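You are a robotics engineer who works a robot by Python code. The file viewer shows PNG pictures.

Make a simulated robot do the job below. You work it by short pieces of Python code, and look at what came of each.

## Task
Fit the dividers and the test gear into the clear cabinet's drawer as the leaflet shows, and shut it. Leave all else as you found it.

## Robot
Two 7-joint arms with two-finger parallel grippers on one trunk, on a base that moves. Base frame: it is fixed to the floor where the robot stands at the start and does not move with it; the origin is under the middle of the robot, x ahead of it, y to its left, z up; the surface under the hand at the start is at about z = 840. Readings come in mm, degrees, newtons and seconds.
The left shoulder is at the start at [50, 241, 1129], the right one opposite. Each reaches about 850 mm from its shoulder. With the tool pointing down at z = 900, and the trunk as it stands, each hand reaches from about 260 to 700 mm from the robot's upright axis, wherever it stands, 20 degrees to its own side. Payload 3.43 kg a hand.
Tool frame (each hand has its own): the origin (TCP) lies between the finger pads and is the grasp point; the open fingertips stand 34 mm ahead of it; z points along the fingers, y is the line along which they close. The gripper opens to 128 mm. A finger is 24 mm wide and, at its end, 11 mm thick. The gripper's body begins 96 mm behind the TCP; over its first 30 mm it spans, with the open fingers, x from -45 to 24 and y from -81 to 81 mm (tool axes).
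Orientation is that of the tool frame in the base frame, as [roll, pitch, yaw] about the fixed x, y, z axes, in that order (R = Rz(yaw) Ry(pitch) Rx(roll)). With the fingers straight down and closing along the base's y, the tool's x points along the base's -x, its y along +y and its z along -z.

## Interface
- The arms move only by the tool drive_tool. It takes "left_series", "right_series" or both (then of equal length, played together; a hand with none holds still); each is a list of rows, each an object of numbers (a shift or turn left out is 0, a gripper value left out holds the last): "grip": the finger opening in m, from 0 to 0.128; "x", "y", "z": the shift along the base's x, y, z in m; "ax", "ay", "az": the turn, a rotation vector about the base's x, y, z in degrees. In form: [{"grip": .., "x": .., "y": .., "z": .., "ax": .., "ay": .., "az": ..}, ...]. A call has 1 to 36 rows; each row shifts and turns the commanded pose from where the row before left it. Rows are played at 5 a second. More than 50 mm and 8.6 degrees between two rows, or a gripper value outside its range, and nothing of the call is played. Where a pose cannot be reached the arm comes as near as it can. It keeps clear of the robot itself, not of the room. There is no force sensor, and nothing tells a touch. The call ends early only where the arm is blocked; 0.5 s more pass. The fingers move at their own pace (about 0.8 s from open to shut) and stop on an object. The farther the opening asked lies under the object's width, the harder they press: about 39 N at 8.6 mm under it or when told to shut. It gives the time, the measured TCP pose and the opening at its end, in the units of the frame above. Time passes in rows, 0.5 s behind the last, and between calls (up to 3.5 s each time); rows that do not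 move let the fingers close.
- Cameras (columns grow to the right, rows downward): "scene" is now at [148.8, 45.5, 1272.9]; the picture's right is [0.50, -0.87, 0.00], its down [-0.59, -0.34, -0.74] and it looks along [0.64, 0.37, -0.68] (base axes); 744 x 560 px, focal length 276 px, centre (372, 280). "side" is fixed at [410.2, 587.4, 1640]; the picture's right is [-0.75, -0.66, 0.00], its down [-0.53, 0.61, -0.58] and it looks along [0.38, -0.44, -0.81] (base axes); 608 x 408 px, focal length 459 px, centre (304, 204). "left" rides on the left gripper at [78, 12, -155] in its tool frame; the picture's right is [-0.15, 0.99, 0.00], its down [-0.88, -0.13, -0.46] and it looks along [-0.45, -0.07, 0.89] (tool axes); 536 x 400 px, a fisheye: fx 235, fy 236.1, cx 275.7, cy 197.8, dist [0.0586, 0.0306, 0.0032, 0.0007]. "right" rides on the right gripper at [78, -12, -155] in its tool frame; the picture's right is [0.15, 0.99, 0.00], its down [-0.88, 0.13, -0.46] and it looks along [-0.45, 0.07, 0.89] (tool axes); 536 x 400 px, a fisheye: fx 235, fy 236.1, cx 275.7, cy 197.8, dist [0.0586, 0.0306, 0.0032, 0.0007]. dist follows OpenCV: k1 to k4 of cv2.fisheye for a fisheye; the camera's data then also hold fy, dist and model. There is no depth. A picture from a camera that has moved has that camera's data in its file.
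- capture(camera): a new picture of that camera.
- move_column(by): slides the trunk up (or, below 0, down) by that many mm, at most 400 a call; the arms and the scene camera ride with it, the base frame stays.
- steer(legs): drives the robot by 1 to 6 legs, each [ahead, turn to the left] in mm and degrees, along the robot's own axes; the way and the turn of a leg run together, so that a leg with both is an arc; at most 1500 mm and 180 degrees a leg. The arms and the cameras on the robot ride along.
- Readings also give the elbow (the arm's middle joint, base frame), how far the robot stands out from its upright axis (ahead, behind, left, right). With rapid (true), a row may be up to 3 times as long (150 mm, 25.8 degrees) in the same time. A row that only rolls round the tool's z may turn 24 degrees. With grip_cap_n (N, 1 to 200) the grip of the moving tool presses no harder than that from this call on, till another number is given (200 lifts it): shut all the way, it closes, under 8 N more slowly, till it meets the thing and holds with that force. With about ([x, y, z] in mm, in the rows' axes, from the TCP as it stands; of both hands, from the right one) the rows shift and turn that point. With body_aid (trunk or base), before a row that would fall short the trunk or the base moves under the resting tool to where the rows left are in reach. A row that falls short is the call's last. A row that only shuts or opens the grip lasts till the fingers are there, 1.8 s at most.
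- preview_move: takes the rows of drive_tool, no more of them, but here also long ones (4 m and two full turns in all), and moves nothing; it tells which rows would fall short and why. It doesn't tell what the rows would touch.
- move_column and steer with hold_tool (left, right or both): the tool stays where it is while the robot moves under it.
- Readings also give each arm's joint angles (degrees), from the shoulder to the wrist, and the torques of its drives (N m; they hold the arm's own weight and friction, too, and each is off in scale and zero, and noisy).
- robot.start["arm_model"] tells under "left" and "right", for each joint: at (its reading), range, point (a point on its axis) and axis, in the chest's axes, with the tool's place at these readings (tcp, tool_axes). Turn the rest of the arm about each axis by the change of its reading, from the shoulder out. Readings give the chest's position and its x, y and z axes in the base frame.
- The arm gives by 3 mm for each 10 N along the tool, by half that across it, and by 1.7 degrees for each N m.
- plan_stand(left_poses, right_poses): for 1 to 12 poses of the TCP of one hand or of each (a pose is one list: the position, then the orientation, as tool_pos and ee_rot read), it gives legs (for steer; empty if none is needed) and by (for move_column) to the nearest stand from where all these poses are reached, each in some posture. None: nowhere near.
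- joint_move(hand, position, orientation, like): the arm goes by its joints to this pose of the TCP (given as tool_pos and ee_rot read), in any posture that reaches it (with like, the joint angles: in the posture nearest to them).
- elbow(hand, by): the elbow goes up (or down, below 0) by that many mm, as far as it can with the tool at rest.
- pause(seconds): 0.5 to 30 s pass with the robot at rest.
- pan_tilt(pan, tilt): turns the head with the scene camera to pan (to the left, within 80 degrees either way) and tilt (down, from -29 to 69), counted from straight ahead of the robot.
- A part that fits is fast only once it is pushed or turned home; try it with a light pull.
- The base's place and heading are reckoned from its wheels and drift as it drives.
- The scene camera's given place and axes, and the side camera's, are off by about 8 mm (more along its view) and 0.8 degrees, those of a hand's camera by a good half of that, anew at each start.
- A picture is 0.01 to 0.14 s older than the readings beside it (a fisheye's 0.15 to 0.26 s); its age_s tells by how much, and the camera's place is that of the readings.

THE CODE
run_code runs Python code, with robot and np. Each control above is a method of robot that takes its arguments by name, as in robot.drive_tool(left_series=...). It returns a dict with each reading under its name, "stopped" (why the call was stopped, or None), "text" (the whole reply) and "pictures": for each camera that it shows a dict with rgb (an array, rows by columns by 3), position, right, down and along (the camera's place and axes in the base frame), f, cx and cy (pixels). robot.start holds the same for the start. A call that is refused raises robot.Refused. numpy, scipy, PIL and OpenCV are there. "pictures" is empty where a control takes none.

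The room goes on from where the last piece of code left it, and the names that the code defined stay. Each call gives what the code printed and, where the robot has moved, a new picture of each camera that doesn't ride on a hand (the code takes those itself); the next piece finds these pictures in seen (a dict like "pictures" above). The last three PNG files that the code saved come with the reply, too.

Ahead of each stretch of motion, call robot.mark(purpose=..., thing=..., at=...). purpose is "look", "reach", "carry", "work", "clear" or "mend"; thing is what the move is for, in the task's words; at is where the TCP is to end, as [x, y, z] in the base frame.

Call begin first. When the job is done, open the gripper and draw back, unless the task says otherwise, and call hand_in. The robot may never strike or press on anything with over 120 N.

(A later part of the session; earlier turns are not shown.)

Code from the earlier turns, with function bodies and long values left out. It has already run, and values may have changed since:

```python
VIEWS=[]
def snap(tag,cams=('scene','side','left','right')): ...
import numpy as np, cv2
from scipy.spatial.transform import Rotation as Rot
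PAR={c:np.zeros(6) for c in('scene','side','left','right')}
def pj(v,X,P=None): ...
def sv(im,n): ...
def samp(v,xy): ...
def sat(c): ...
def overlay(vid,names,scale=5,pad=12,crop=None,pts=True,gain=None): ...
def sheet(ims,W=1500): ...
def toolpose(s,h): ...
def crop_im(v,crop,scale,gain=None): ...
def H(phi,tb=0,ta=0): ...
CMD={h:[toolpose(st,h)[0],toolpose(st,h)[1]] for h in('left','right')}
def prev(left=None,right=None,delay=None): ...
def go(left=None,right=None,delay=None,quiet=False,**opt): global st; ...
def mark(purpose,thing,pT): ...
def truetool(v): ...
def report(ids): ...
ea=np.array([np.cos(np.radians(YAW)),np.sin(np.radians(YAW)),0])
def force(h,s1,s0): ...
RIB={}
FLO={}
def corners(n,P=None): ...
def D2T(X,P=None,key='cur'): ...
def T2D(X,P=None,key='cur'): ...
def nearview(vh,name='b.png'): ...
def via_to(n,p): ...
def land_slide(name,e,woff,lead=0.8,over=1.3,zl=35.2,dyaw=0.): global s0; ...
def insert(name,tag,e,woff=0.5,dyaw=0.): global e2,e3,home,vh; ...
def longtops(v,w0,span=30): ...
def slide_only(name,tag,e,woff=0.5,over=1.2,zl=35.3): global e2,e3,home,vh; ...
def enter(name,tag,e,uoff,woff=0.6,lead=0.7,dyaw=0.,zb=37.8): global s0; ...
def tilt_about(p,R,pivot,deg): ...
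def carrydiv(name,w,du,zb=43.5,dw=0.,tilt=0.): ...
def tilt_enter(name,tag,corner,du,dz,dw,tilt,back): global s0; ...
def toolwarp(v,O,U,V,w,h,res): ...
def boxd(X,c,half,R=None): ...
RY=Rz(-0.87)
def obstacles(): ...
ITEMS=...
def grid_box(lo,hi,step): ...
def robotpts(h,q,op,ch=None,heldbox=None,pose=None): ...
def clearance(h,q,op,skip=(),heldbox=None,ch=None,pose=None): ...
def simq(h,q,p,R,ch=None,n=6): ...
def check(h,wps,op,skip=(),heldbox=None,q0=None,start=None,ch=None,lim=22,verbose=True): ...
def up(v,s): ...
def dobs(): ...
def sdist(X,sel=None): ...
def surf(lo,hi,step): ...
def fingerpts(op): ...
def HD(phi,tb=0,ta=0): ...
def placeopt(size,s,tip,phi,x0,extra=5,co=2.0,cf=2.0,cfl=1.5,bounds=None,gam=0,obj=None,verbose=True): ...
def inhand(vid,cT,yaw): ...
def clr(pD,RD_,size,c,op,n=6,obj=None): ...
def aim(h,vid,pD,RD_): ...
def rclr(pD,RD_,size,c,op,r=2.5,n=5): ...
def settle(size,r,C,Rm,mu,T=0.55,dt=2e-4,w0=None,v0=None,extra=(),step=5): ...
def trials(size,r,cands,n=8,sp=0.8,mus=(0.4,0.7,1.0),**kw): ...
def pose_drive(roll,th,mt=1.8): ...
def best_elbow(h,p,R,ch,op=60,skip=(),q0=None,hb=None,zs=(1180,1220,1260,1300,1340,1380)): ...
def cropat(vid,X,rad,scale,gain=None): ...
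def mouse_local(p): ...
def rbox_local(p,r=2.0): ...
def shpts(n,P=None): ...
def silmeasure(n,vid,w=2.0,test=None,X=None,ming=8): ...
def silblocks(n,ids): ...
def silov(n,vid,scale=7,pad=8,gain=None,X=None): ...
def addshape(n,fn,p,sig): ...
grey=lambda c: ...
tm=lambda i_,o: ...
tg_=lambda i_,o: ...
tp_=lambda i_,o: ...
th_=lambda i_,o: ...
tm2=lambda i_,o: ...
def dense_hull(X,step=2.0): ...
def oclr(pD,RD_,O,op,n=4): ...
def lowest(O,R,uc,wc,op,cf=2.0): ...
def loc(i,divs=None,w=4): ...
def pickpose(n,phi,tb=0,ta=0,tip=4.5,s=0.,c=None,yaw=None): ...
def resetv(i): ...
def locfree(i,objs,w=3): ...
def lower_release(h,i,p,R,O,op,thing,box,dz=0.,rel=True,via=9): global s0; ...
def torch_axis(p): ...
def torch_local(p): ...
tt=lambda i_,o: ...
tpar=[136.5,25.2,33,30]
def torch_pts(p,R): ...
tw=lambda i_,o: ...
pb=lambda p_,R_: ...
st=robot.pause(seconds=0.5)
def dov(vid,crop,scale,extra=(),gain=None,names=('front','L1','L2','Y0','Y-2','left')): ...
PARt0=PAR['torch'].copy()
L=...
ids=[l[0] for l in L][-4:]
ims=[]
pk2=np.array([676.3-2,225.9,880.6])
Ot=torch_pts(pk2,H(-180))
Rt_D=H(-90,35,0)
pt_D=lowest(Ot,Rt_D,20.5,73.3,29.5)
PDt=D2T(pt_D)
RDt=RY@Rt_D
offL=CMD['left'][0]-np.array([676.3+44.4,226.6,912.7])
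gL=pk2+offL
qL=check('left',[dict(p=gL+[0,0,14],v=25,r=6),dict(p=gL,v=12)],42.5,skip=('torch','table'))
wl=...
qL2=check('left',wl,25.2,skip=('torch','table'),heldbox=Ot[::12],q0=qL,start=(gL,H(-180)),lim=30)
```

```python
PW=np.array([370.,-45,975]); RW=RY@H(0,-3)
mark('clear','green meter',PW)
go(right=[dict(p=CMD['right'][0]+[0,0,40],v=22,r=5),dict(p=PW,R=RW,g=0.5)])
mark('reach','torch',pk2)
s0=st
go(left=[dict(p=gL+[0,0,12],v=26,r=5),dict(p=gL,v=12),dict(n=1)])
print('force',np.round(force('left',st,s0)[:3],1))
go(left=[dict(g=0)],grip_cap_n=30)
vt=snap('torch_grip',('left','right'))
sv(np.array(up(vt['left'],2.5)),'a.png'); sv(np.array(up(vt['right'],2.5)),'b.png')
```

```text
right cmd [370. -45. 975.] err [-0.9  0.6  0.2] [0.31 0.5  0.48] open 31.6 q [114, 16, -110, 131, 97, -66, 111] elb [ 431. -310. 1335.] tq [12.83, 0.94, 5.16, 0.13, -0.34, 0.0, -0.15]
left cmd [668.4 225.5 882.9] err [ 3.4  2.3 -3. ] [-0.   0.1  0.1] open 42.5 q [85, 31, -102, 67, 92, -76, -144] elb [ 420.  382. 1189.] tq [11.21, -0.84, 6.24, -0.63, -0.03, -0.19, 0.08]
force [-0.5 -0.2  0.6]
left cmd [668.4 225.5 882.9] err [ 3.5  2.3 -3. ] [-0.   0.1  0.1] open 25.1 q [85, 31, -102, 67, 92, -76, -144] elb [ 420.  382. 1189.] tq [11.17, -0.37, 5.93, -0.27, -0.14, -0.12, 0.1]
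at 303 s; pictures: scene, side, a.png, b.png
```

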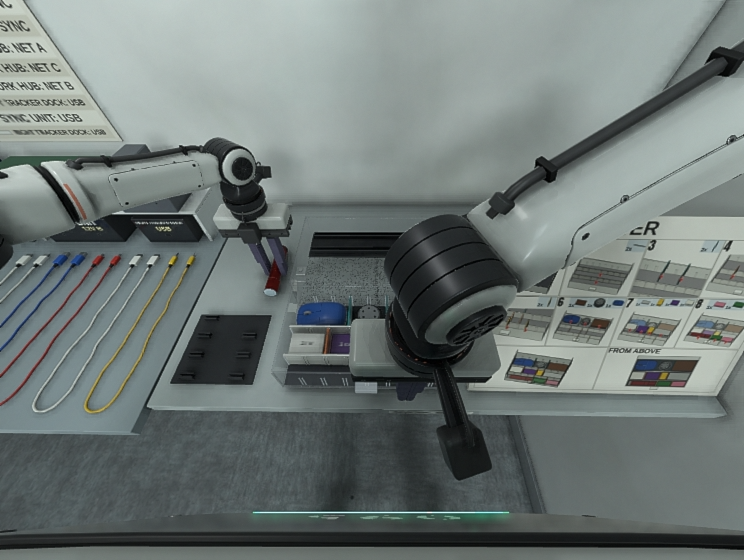

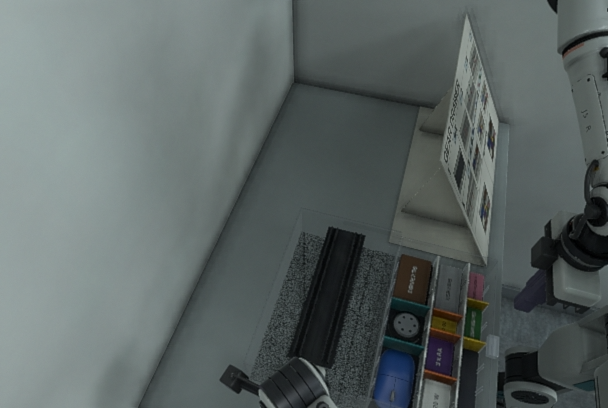

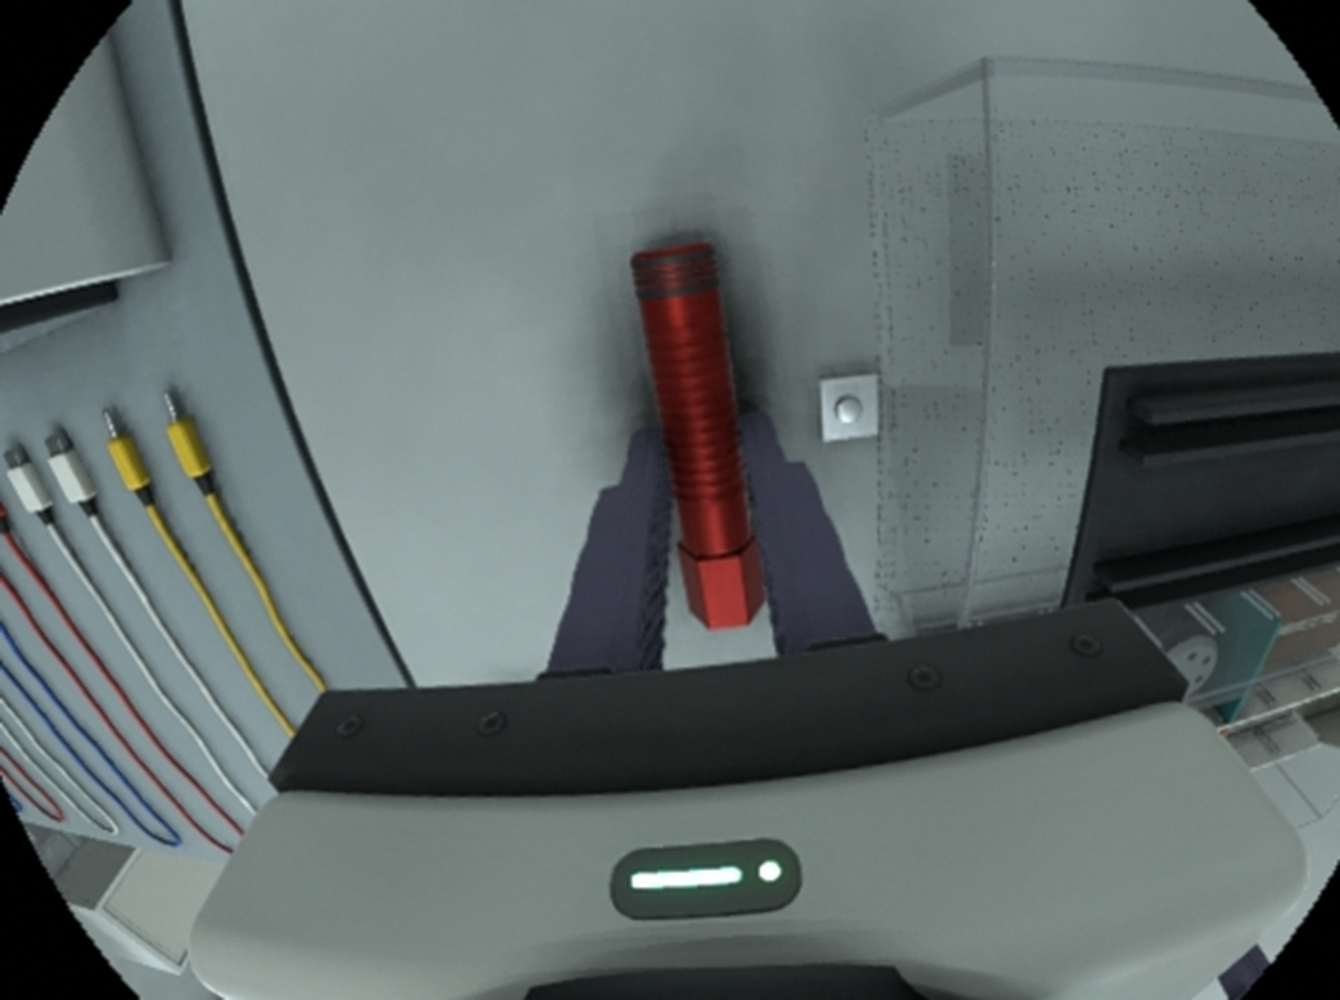

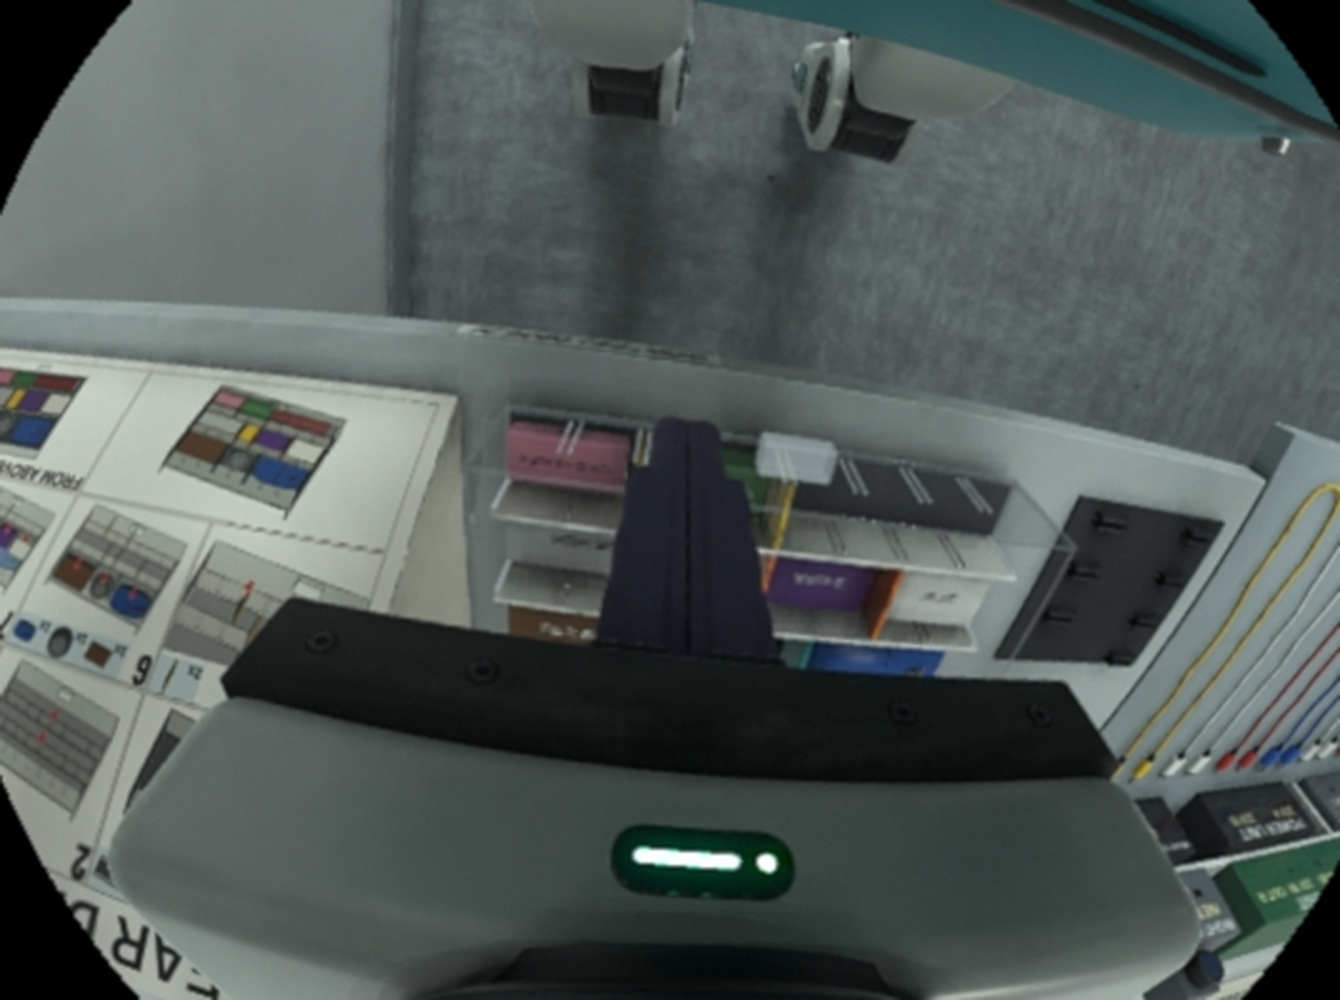

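```python
def hov(vid,Ptool=None,X=None,scale=5,pad=10,col=(0,255,0)):
    v=VIEWS[vid]
    if X is None:
        p,R=truetool(v); X=p+Ptool@R.T
    q=pj(v,X); crop=(int(q[:,0].min()-pad),int(q[:,1].min()-pad),int(q[:,0].max()+pad),int(q[:,1].max()+pad)); im=crop_im(v,crop,scale).copy()
    tf=lambda z:np.round(((z+.5-np.array(crop[:2]))*scale-.5)*16).astype(np.int32)
    cv2.polylines(im,[tf(cv2.convexHull(q.astype(np.float32))[:,0])],True,col,1,cv2.LINE_AA,4); return im
ig=vt['left']['id']
mark('carry','torch',PDt)
offc=np.array([-4.5,-1.0,2.3])
wl=[dict(p=gL+[0,0,45],v=25),dict(p=gL+[-30,-5,105],R=H(-172),r=15),dict(p=PDt+offc+[35,20,95],R=RY@H(-100,28),r=15),dict(p=PDt+offc+[0,0,30],R=RDt,v=30),dict(n=2)]
go(left=wl)
vh=snap('torch_over'); ih=vh['left']['id']; print(ig,ih)
sv(sheet([hov(ig,Ot),hov(ih,Ot)]),'a.png'); sv(np.array(up(vh['left'],2.5)),'b.png'); sv(np.array(up(vh['right'],2.5)),'c.png')
```

```text
left cmd [442.   82.  966.1] err [ 5.   0.  -3.7] [-0.3   0.   -0.13] open 25.1 q [93, 22, -106, 89, 124, -92, -29] elb [ 444.  340. 1232.] tq [10.37, -0.3, 6.92, -0.02, 0.44, -0.48, 0.17]
352 356
at 307 s; pictures: scene, side, a.png, b.png, c.png
```

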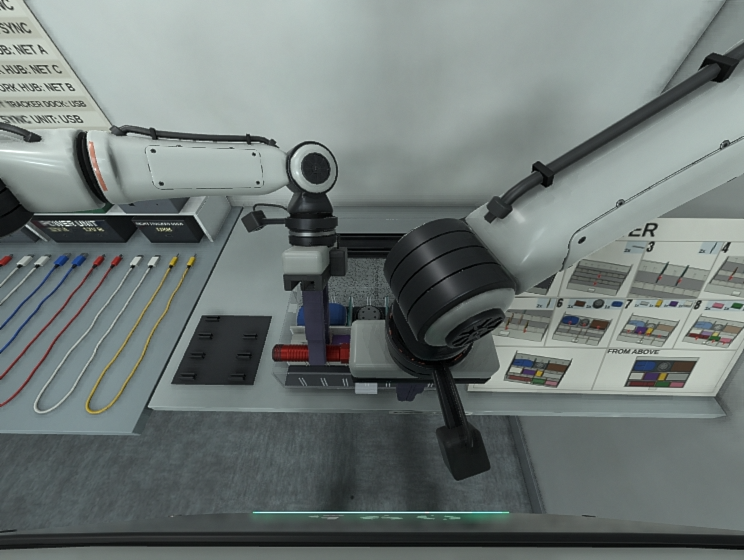

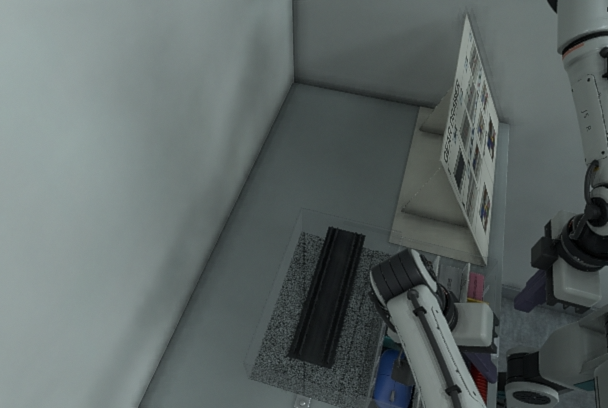

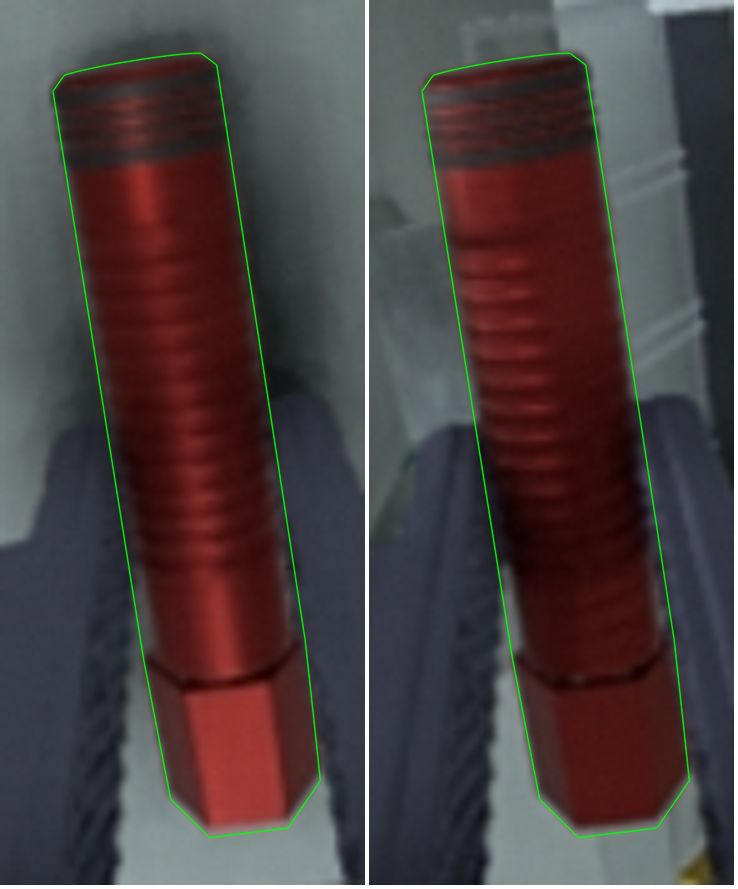

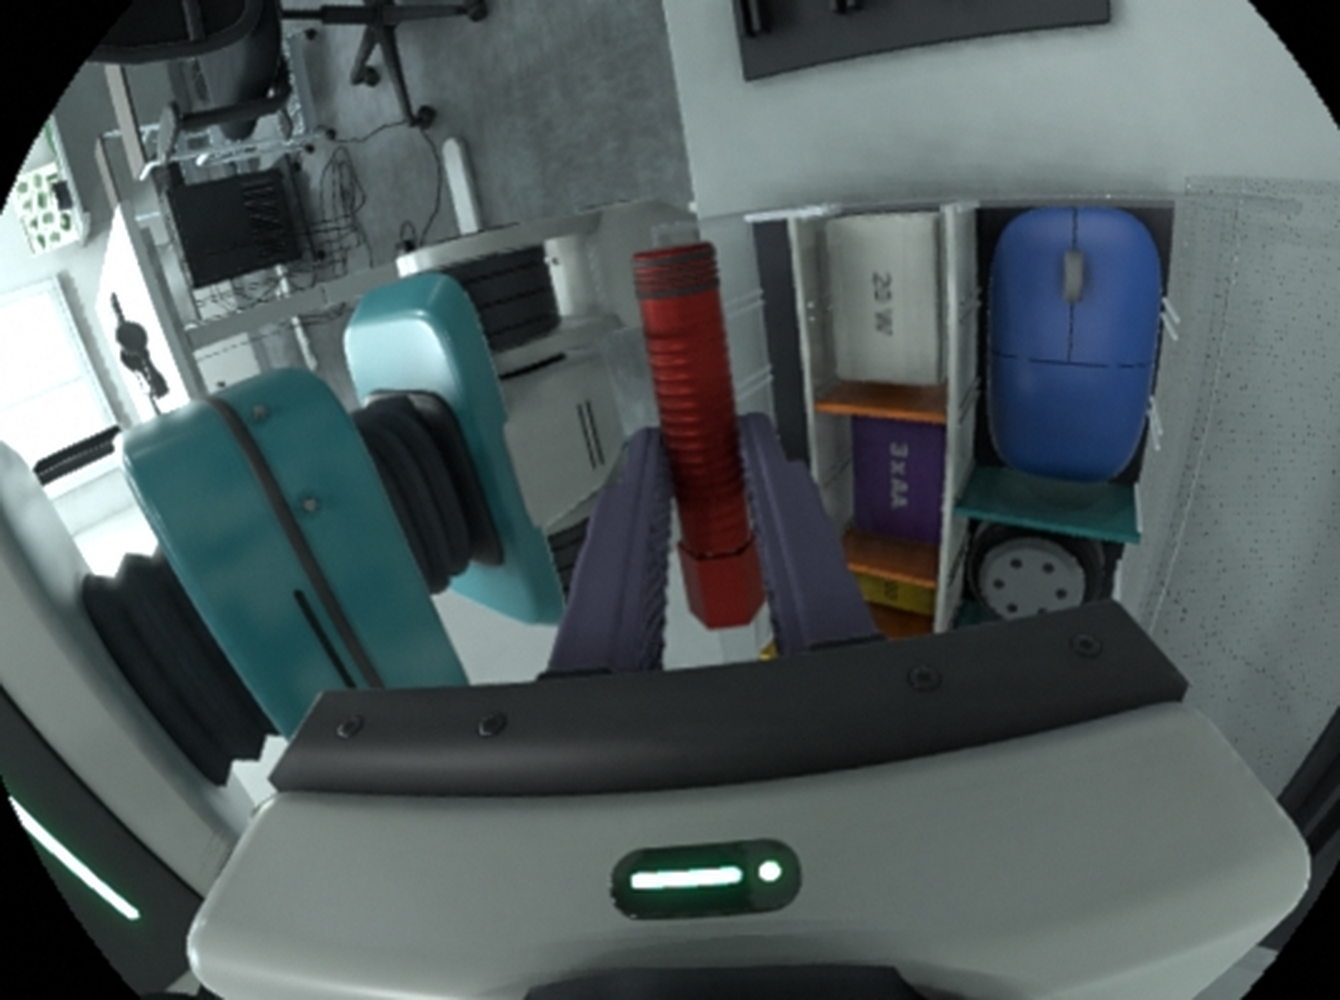

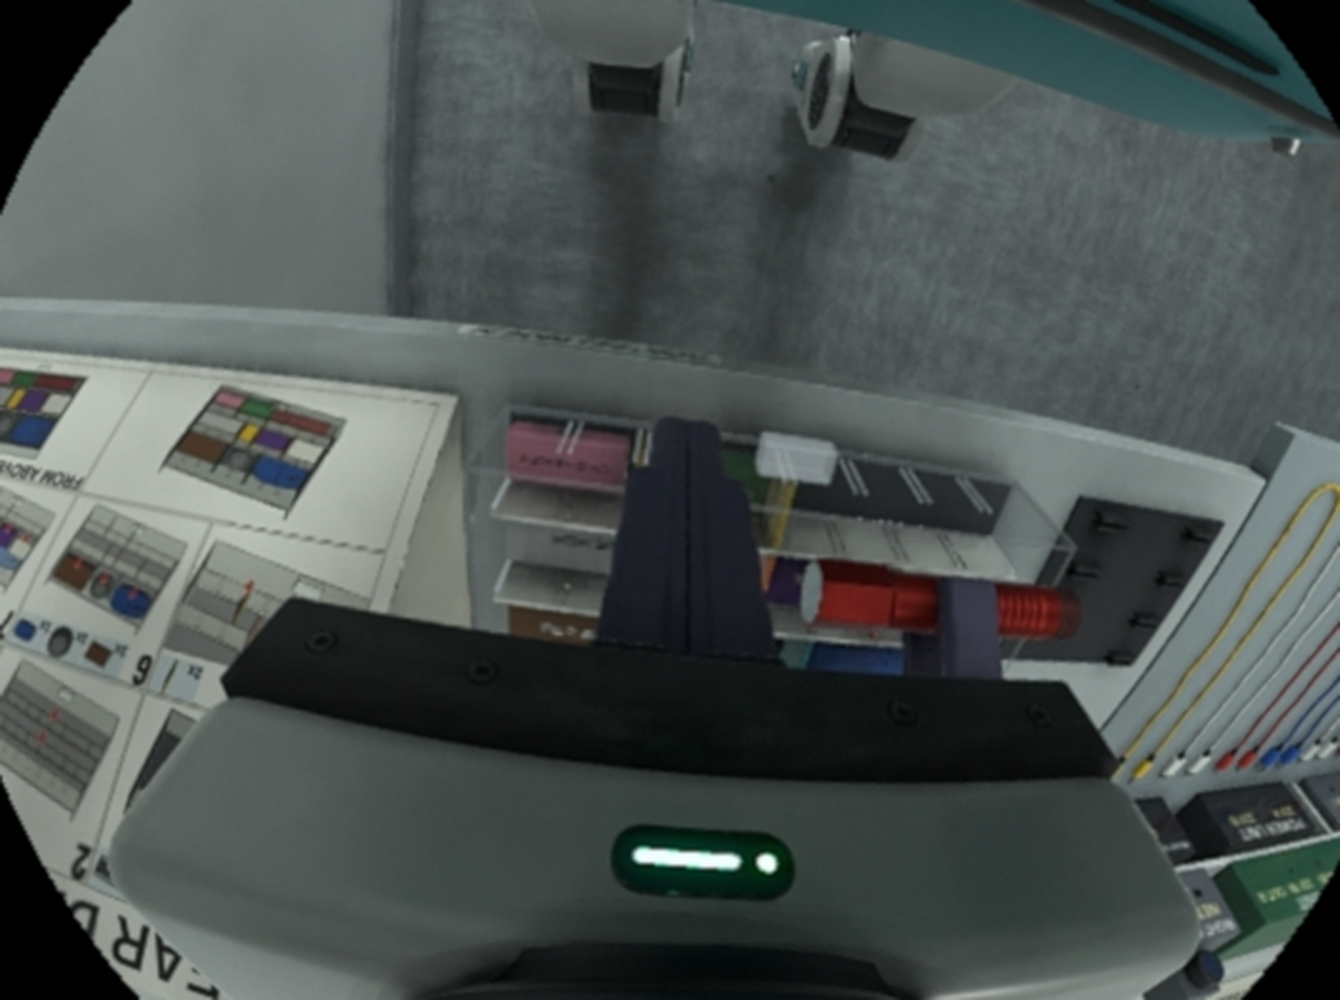

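```python
ir=vh['right']['id']
pt,Rt=loc(ih,divs=['pT1','pO2','pO0','pO-1'],w=5)
print('left D',np.round(T2D(pt),1),'target',np.round(pt_D,1))
Xw=pt+Ot@Rt.T; Q=T2D(Xw); print('plan',np.round(Q.min(0),1),np.round(Q.max(0),1))
ptr,Rtr=loc(ir,divs=['pO2','pO0','pY0'],w=4)
sv(dov(ih,(240,60,480,280),5),'a.png')
im=dov(ir,(290,160,450,280),8); v=VIEWS[ir]; q=pj(v,Xw); tf=lambda z:np.round(((z+.5-np.array([290,160]))*8-.5)*16).astype(np.int32)
cv2.polylines(im,[tf(cv2.convexHull(q.astype(np.float32))[:,0])],True,(0,255,0),1,cv2.LINE_AA,4); sv(im,'b.png')
sv(overlay(ih,['pT1','pO2','pO0','pO-1'],scale=6,crop=(300,130,480,270)),'c.png')
```

```text
356 torch_over [447.6  82.7 964.2] -read [0.6 0.7 1.8] -camread [ 0.7 -1.1  0.5] rot-read [-0.12 -0.18 -0.19]
true-cmd [ 5.6  0.7 -1.9] [-0.42 -0.18 -0.32]
left D [ 38.2  71.  116.9] target [37.1 71.3 86.5]
plan [ 7.8  4.5 78.4] [ 35.1 141.3 108.7]
357 torch_over [369.6 -44.3 974.8] -read [ 0.4 -2.3 -0.6] -camread [ 1.4 -1.4 -1.1] rot-read [ 0.1  -0.13  0.1 ]
true-cmd [-0.4  0.7 -0.2] [0.4  0.06 0.69]
at 307 s; pictures: a.png, b.png, c.png
```

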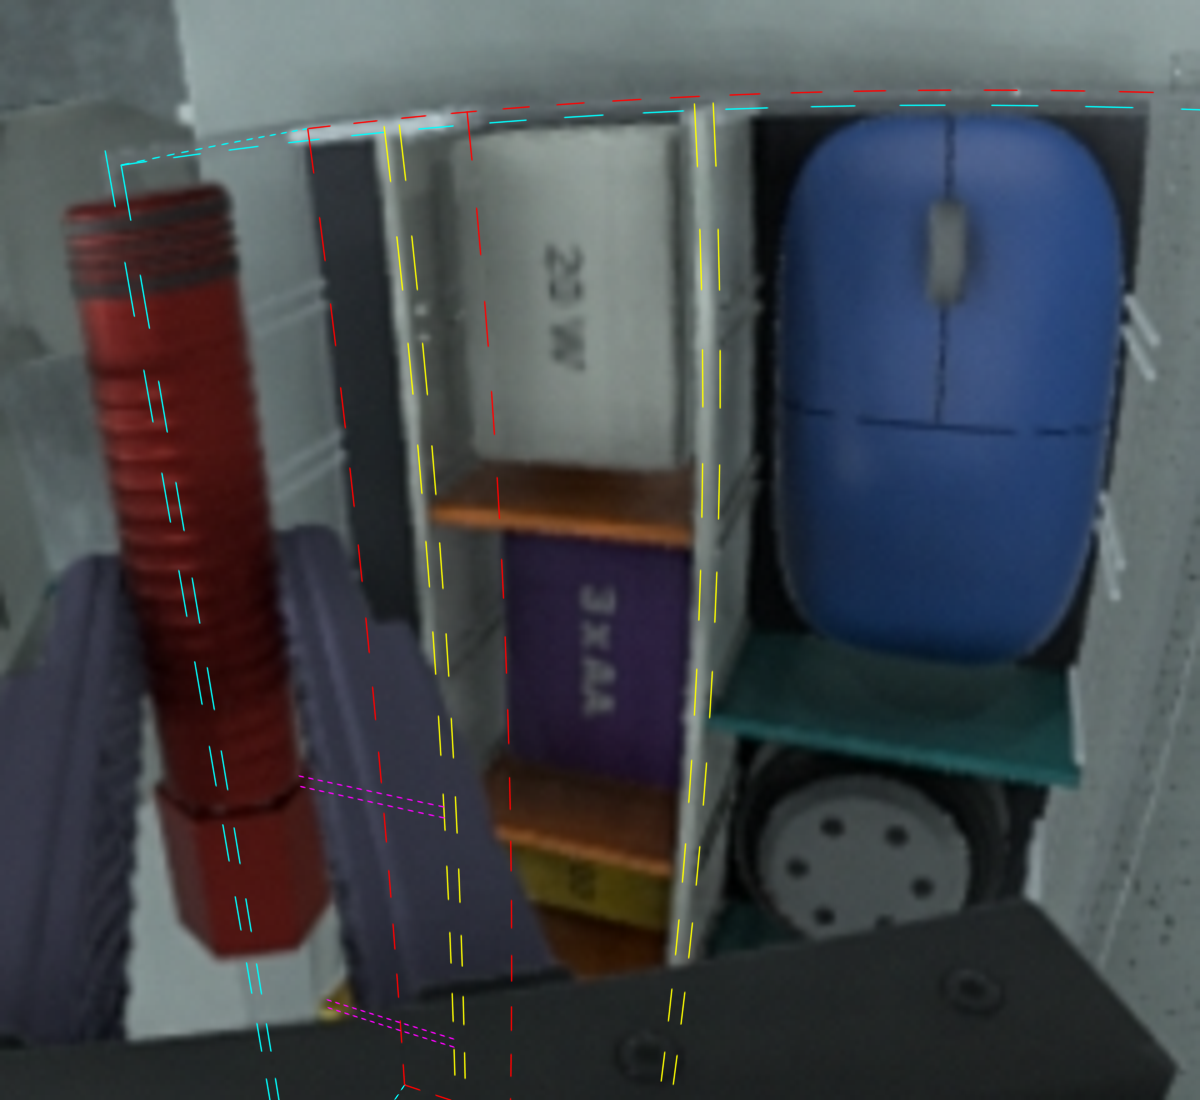

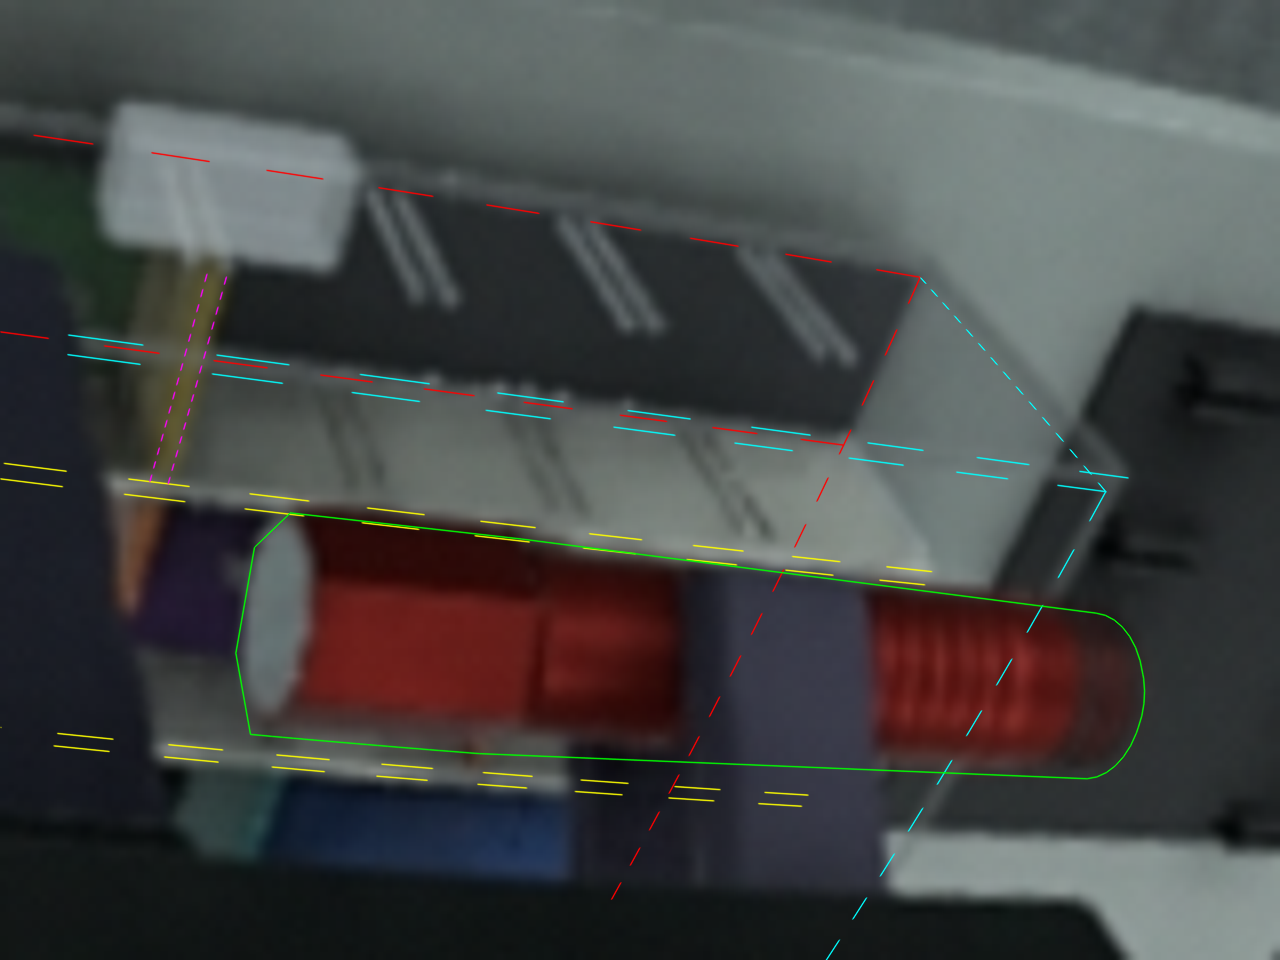

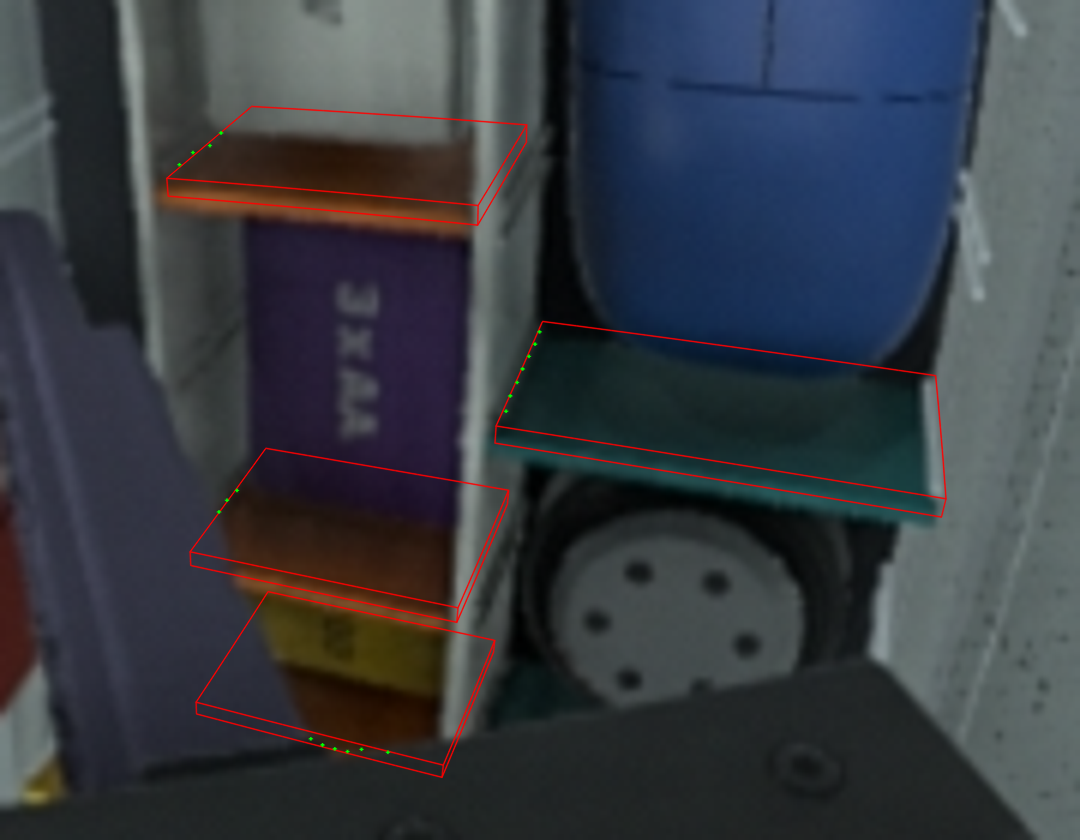

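```python
from scipy.optimize import least_squares
def edge_pts(v,P,Q,n=14,w=3.5,sign=None,chan=None,toward=None):
    """strongest edge near the projected drawer-frame segment; sign: +1 if the value rises toward point 'toward'"""
    t=np.linspace(0,1,n)[:,None]; X=np.array(P,float)+(np.array(Q,float)-np.array(P,float))*t; uv=pj(v,D2T(X)); tg=np.gradient(uv,axis=0); tg/=np.linalg.norm(tg,axis=1)[:,None]
    nr=np.c_[-tg[:,1],tg[:,0]]; d=pj(v,D2T(X+np.array(toward,float)))-uv; nr*=np.sign((nr*d).sum(1))[:,None]
    s=np.arange(-w-2,w+2.01,0.125); pr=sum(samp(v,uv[:,None]+nr[:,None]*s[None,:,None]+tg[:,None]*k_) for k_ in(-1,0,1))/3
    val=pr@np.array(chan if chan is not None else [1/3]*3); g=(val[:,4:]-val[:,:-4])*2*sign; sg=s[2:-2]; out=[]
    for i_ in range(n):
        j=np.argmax(np.where(abs(sg)<=w,g[i_],-1e9))
        if g[i_,j]<5 or abs(sg[j])>=w-.01: continue
        ww=np.clip(g[i_,j-10:j+11]-0.5*g[i_,j],0,None); e=(ww*sg[j-10:j+11]).sum()/ww.sum(); out.append((X[i_],uv[i_]+nr[i_]*e,nr[i_],e))
    return out
for n in('pT1','pO2','pO0','pO-1','pY0'):
    X=T2D(corners(n)); print(n,np.round(X.min(0),1),np.round(X.max(0),1))
ORG=[1,-.3,-.7]; TEAL=[-1,.5,.5]
def feats_left(v,w):
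    F={}
    F['L1f']=edge_pts(v,[37.9,70,40],[37.9,140,40],w=w,sign=1,toward=[1,0,0])
    F['L2f']=edge_pts(v,[92.9,-5,40],[92.9,65,40],w=w,sign=1,toward=[1,0,0])
    F['O2']=edge_pts(v,[57,71.3,40],[89,71.3,40],w=w,sign=1,toward=[0,1,0],chan=ORG)
    F['O0']=edge_pts(v,[56,-1.5,40],[88,-1.5,40],w=w,sign=1,toward=[0,1,0],chan=[0,-1,0]) 
    F['T1']=edge_pts(v,[104,34.9,40],[160,34.9,40],w=w,sign=1,toward=[0,1,0],chan=TEAL)
    F['fl_f']=edge_pts(v,[0,60,0],[0,135,0],w=w,sign=-1,toward=[1,0,0])
    F['fl_b']=edge_pts(v,[165.8,115,0],[165.8,140,0],n=6,w=w,sign=1,toward=[1,0,0])
    return F
v=VIEWS[ih]; F=feats_left(v,3.5)
for k_,f in F.items(): print(k_,len(f),np.round([x[3] for x in f],1))
im=crop_im(v,(240,60,480,280),5).copy(); tf=lambda z:np.round(((z+.5-np.array([240,60]))*5-.5)*16).astype(np.int32)
for f in F.values():
    for x in f: cv2.circle(im,tuple(int(y) for y in tf(x[1])),24,(0,255,0),-1,cv2.LINE_AA,4)
sv(im,'a.png')
print(len(RIB[ih]),[(k_,round(o,1)) for k_,_,o,_ in RIB[ih]],[(k_,len(u_)) for k_,u_,_ in FLO[ih]],PAR['v%d'%ih])
```

```text
pT1 [96.5 34.8 -0. ] [165.3  37.9  40. ]
pO2 [41.5 71.2 -0. ] [92.3 74.3 40. ]
pO0 [41.5 -1.6 -0. ] [92.3  1.6 40. ]
pO-1 [ 41.5 -37.9  -0. ] [ 92.3 -34.8  40. ]
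pY0 [ 0.2 -1.6 -0. ] [37.6  1.6 40. ]
L1f 14 [-2.1 -2.4 -2.1 -2.  -2.4 -2.3 -2.  -2.3 -2.1 -2.  -2.3 -2.  -1.9 -2.3]
L2f 14 [-1.3 -1.3 -1.4 -1.6 -1.7 -1.4 -1.4 -1.6 -1.5 -1.4 -1.3 -1.6 -1.3 -1.4]
O2 14 [-2.  -2.  -2.  -2.1 -2.1 -2.1 -2.1 -2.1 -2.1 -2.1 -2.2 -2.1 -2.2 -2.2]
O0 14 [0.6 0.8 0.5 0.5 0.4 0.4 0.3 0.4 0.4 0.4 0.2 0.2 0.2 0.4]
T1 14 [-2.6 -2.4 -2.5 -2.5 -2.5 -2.6 -2.8 -2.4 -2.6 -2.4 -2.4 -2.3 -2.2 -2. ]
fl_f 14 [-1.3 -1.4 -1.2 -1.3 -1.4 -1.2 -1.5 -1.3 -1.1 -1.  -1.1 -1.2 -1.1 -1.4]
fl_b 6 [-1.1 -0.8 -1.  -0.7 -0.9 -0.6]
8 [(5, np.float64(-0.1)), (5, np.float64(-0.1)), (6, np.float64(-0.6)), (6, np.float64(-0.6)), (10, np.float64(1.2)), (10, np.float64(1.2)), (14, np.float64(0.1)), (14, np.float64(0.1))] [(3, 9)] [ 0.21679682 -0.40972058 -2.52217913  0.01124149  0.15129035  0.27909971]
at 307 s; pictures: a.png
```

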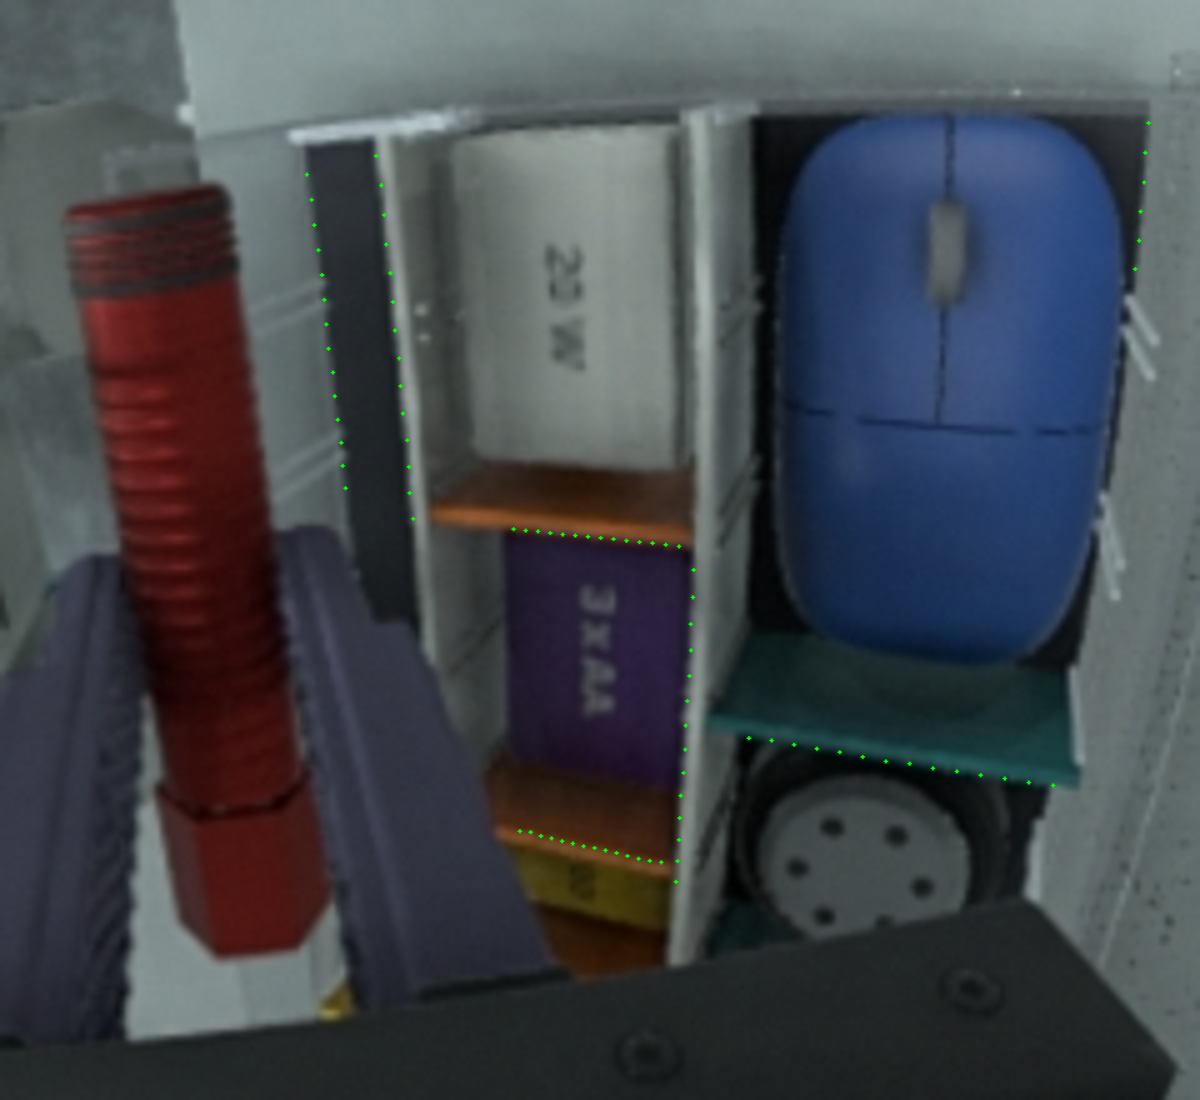

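```python
def feats_left(v,w):
    F={}
    F['L1f']=edge_pts(v,[37.9,85,40],[37.9,138,40],w=w,sign=1,toward=[1,0,0])
    F['L2f']=edge_pts(v,[92.9,10,40],[92.9,65,40],w=w,sign=1,toward=[1,0,0])
    F['O2']=edge_pts(v,[60,71.3,40],[89,71.3,40],w=w,sign=1,toward=[0,1,0],chan=ORG)
    F['O0']=edge_pts(v,[62,1.5,40],[88,1.5,40],n=8,w=w,sign=-1,toward=[0,1,0],chan=[.5,.5,0]) 
    F['T1']=edge_pts(v,[104,34.9,40],[160,34.9,40],w=w,sign=1,toward=[0,1,0],chan=TEAL)
    F['fl_f']=edge_pts(v,[0,60,0],[0,135,0],w=w,sign=-1,toward=[1,0,0])
    F['fl_b']=edge_pts(v,[165.8,115,0],[165.8,140,0],n=6,w=w,sign=1,toward=[1,0,0])
    F['lw']=edge_pts(v,[102,145.1,68],[110,145.1,68],n=4,w=w,sign=1,toward=[0,1,0])+edge_pts(v,[146,145.1,68],[154,145.1,68],n=4,w=w,sign=1,toward=[0,1,0])
    return F
def fitview(i,featf,ws=(3.8,2,1.5),sp=2.5,sr=0.25,drop=()):
    v=VIEWS[i]; key='v%d'%i
    for w in ws:
        F={k:f for k,f in featf(v,w).items() if len(f) and k not in drop}
        def res(x,raw=False):
            PAR[key]=x; o={k:((pj(v,D2T(np.array([y[0] for y in f])))-np.array([y[1] for y in f]))*np.array([y[2] for y in f])).sum(1) for k,f in F.items()}
            if raw: return o
            return np.r_[np.concatenate([r/0.35/np.sqrt(len(r)/2) for r in o.values()]),x[:3]/sp,x[3:]/sr]
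        s=least_squares(res,PAR[key].copy(),loss='soft_l1',diff_step=None,x_scale=[1,1,1,.2,.2,.2]); PAR[key]=s.x
    print({k:(len(r),round(float(r.mean()),2)) for k,r in res(s.x,True).items()},np.round(s.x,2)); report([i]); return truetool(v)
for dr in((),('L1f','L2f'),('lw',)):
    PAR['v%d'%ih]=np.zeros(6); pt,Rt=fitview(ih,feats_left,drop=dr)
    Xw=pt+Ot@Rt.T; Q=T2D(Xw); print('left D',np.round(T2D(pt),1),'plan',np.round(Q.min(0),1),np.round(Q.max(0),1),'true-cmd',np.round(pt-CMD['left'][0],1),np.round(Rot.from_matrix(Rt@CMD['left'][1].T).as_rotvec(degrees=True),2))
PAR['v%d'%ih]=np.zeros(6); pt,Rt=fitview(ih,feats_left); Xw=pt+Ot@Rt.T
sv(dov(ih,(240,60,480,280),5),'a.png')
im=dov(ir,(290,160,450,280),8); v=VIEWS[ir]; q=pj(v,Xw); tf=lambda z:np.round(((z+.5-np.array([290,160]))*8-.5)*16).astype(np.int32)
cv2.polylines(im,[tf(cv2.convexHull(q.astype(np.float32))[:,0])],True,(0,255,0),1,cv2.LINE_AA,4); sv(im,'b.png')
```

```text
{'L1f': (14, 0.23), 'L2f': (14, -0.09), 'O2': (14, 0.15), 'O0': (8, -0.24), 'T1': (14, 0.12), 'fl_f': (14, -0.18), 'fl_b': (6, 0.03), 'lw': (7, 0.05)} [ 3.07 -1.71 -2.65  0.06 -0.11  0.12]
356 torch_over [449.2  83.7 962.5] -read [2.1 1.7 0.1] -camread [ 2.3 -0.1 -1.3] rot-read [-0.02  0.1  -0.23]
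left D [ 39.7  72.  115.2] plan [ 9.1  5.6 76.7] [ 36.5 142.3 106.9] true-cmd [ 7.2  1.7 -3.6] [-0.32  0.11 -0.36]
{'O2': (14, 0.14), 'O0': (8, -0.22), 'T1': (14, 0.16), 'fl_f': (14, -0.03), 'fl_b': (6, 0.03), 'lw': (8, 0.07)} [ 2.49 -1.41 -2.71  0.14 -0.02  0.1 ]
356 torch_over [449.   83.7 962.7] -read [1.9 1.7 0.3] -camread [ 2.  -0.1 -1. ] rot-read [ 0.07  0.03 -0.21]
left D [ 39.5  72.  115.4] plan [ 8.9  5.7 76.9] [ 36.3 142.4 107. ] true-cmd [ 6.9  1.7 -3.4] [-0.23  0.03 -0.34]
{'L1f': (14, 0.28), 'L2f': (14, -0.12), 'O2': (14, 0.09), 'O0': (8, -0.2), 'T1': (14, 0.07), 'fl_f': (14, -0.16), 'fl_b': (6, 0.0)} [ 2.8  -2.03 -2.8  -0.02 -0.05  0.12]
356 torch_over [449.2  83.9 962.6] -read [2.1 1.8 0.2] -camread [ 2.2  0.  -1.1] rot-read [-0.08  0.07 -0.16]
left D [ 39.7  72.2 115.3] plan [ 9.2  5.7 76.9] [ 36.5 142.4 107.1] true-cmd [ 7.1  1.8 -3.5] [-0.38  0.08 -0.29]
{'L1f': (14, 0.23), 'L2f': (14, -0.09), 'O2': (14, 0.15), 'O0': (8, -0.24), 'T1': (14, 0.12), 'fl_f': (14, -0.18), 'fl_b': (6, 0.03), 'lw': (7, 0.05)} [ 3.07 -1.71 -2.65  0.06 -0.11  0.12]
356 torch_over [449.2  83.7 962.5] -read [2.1 1.7 0.1] -camread [ 2.3 -0.1 -1.3] rot-read [-0.02  0.1  -0.23]
at 307 s; pictures: a.png, b.png
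```

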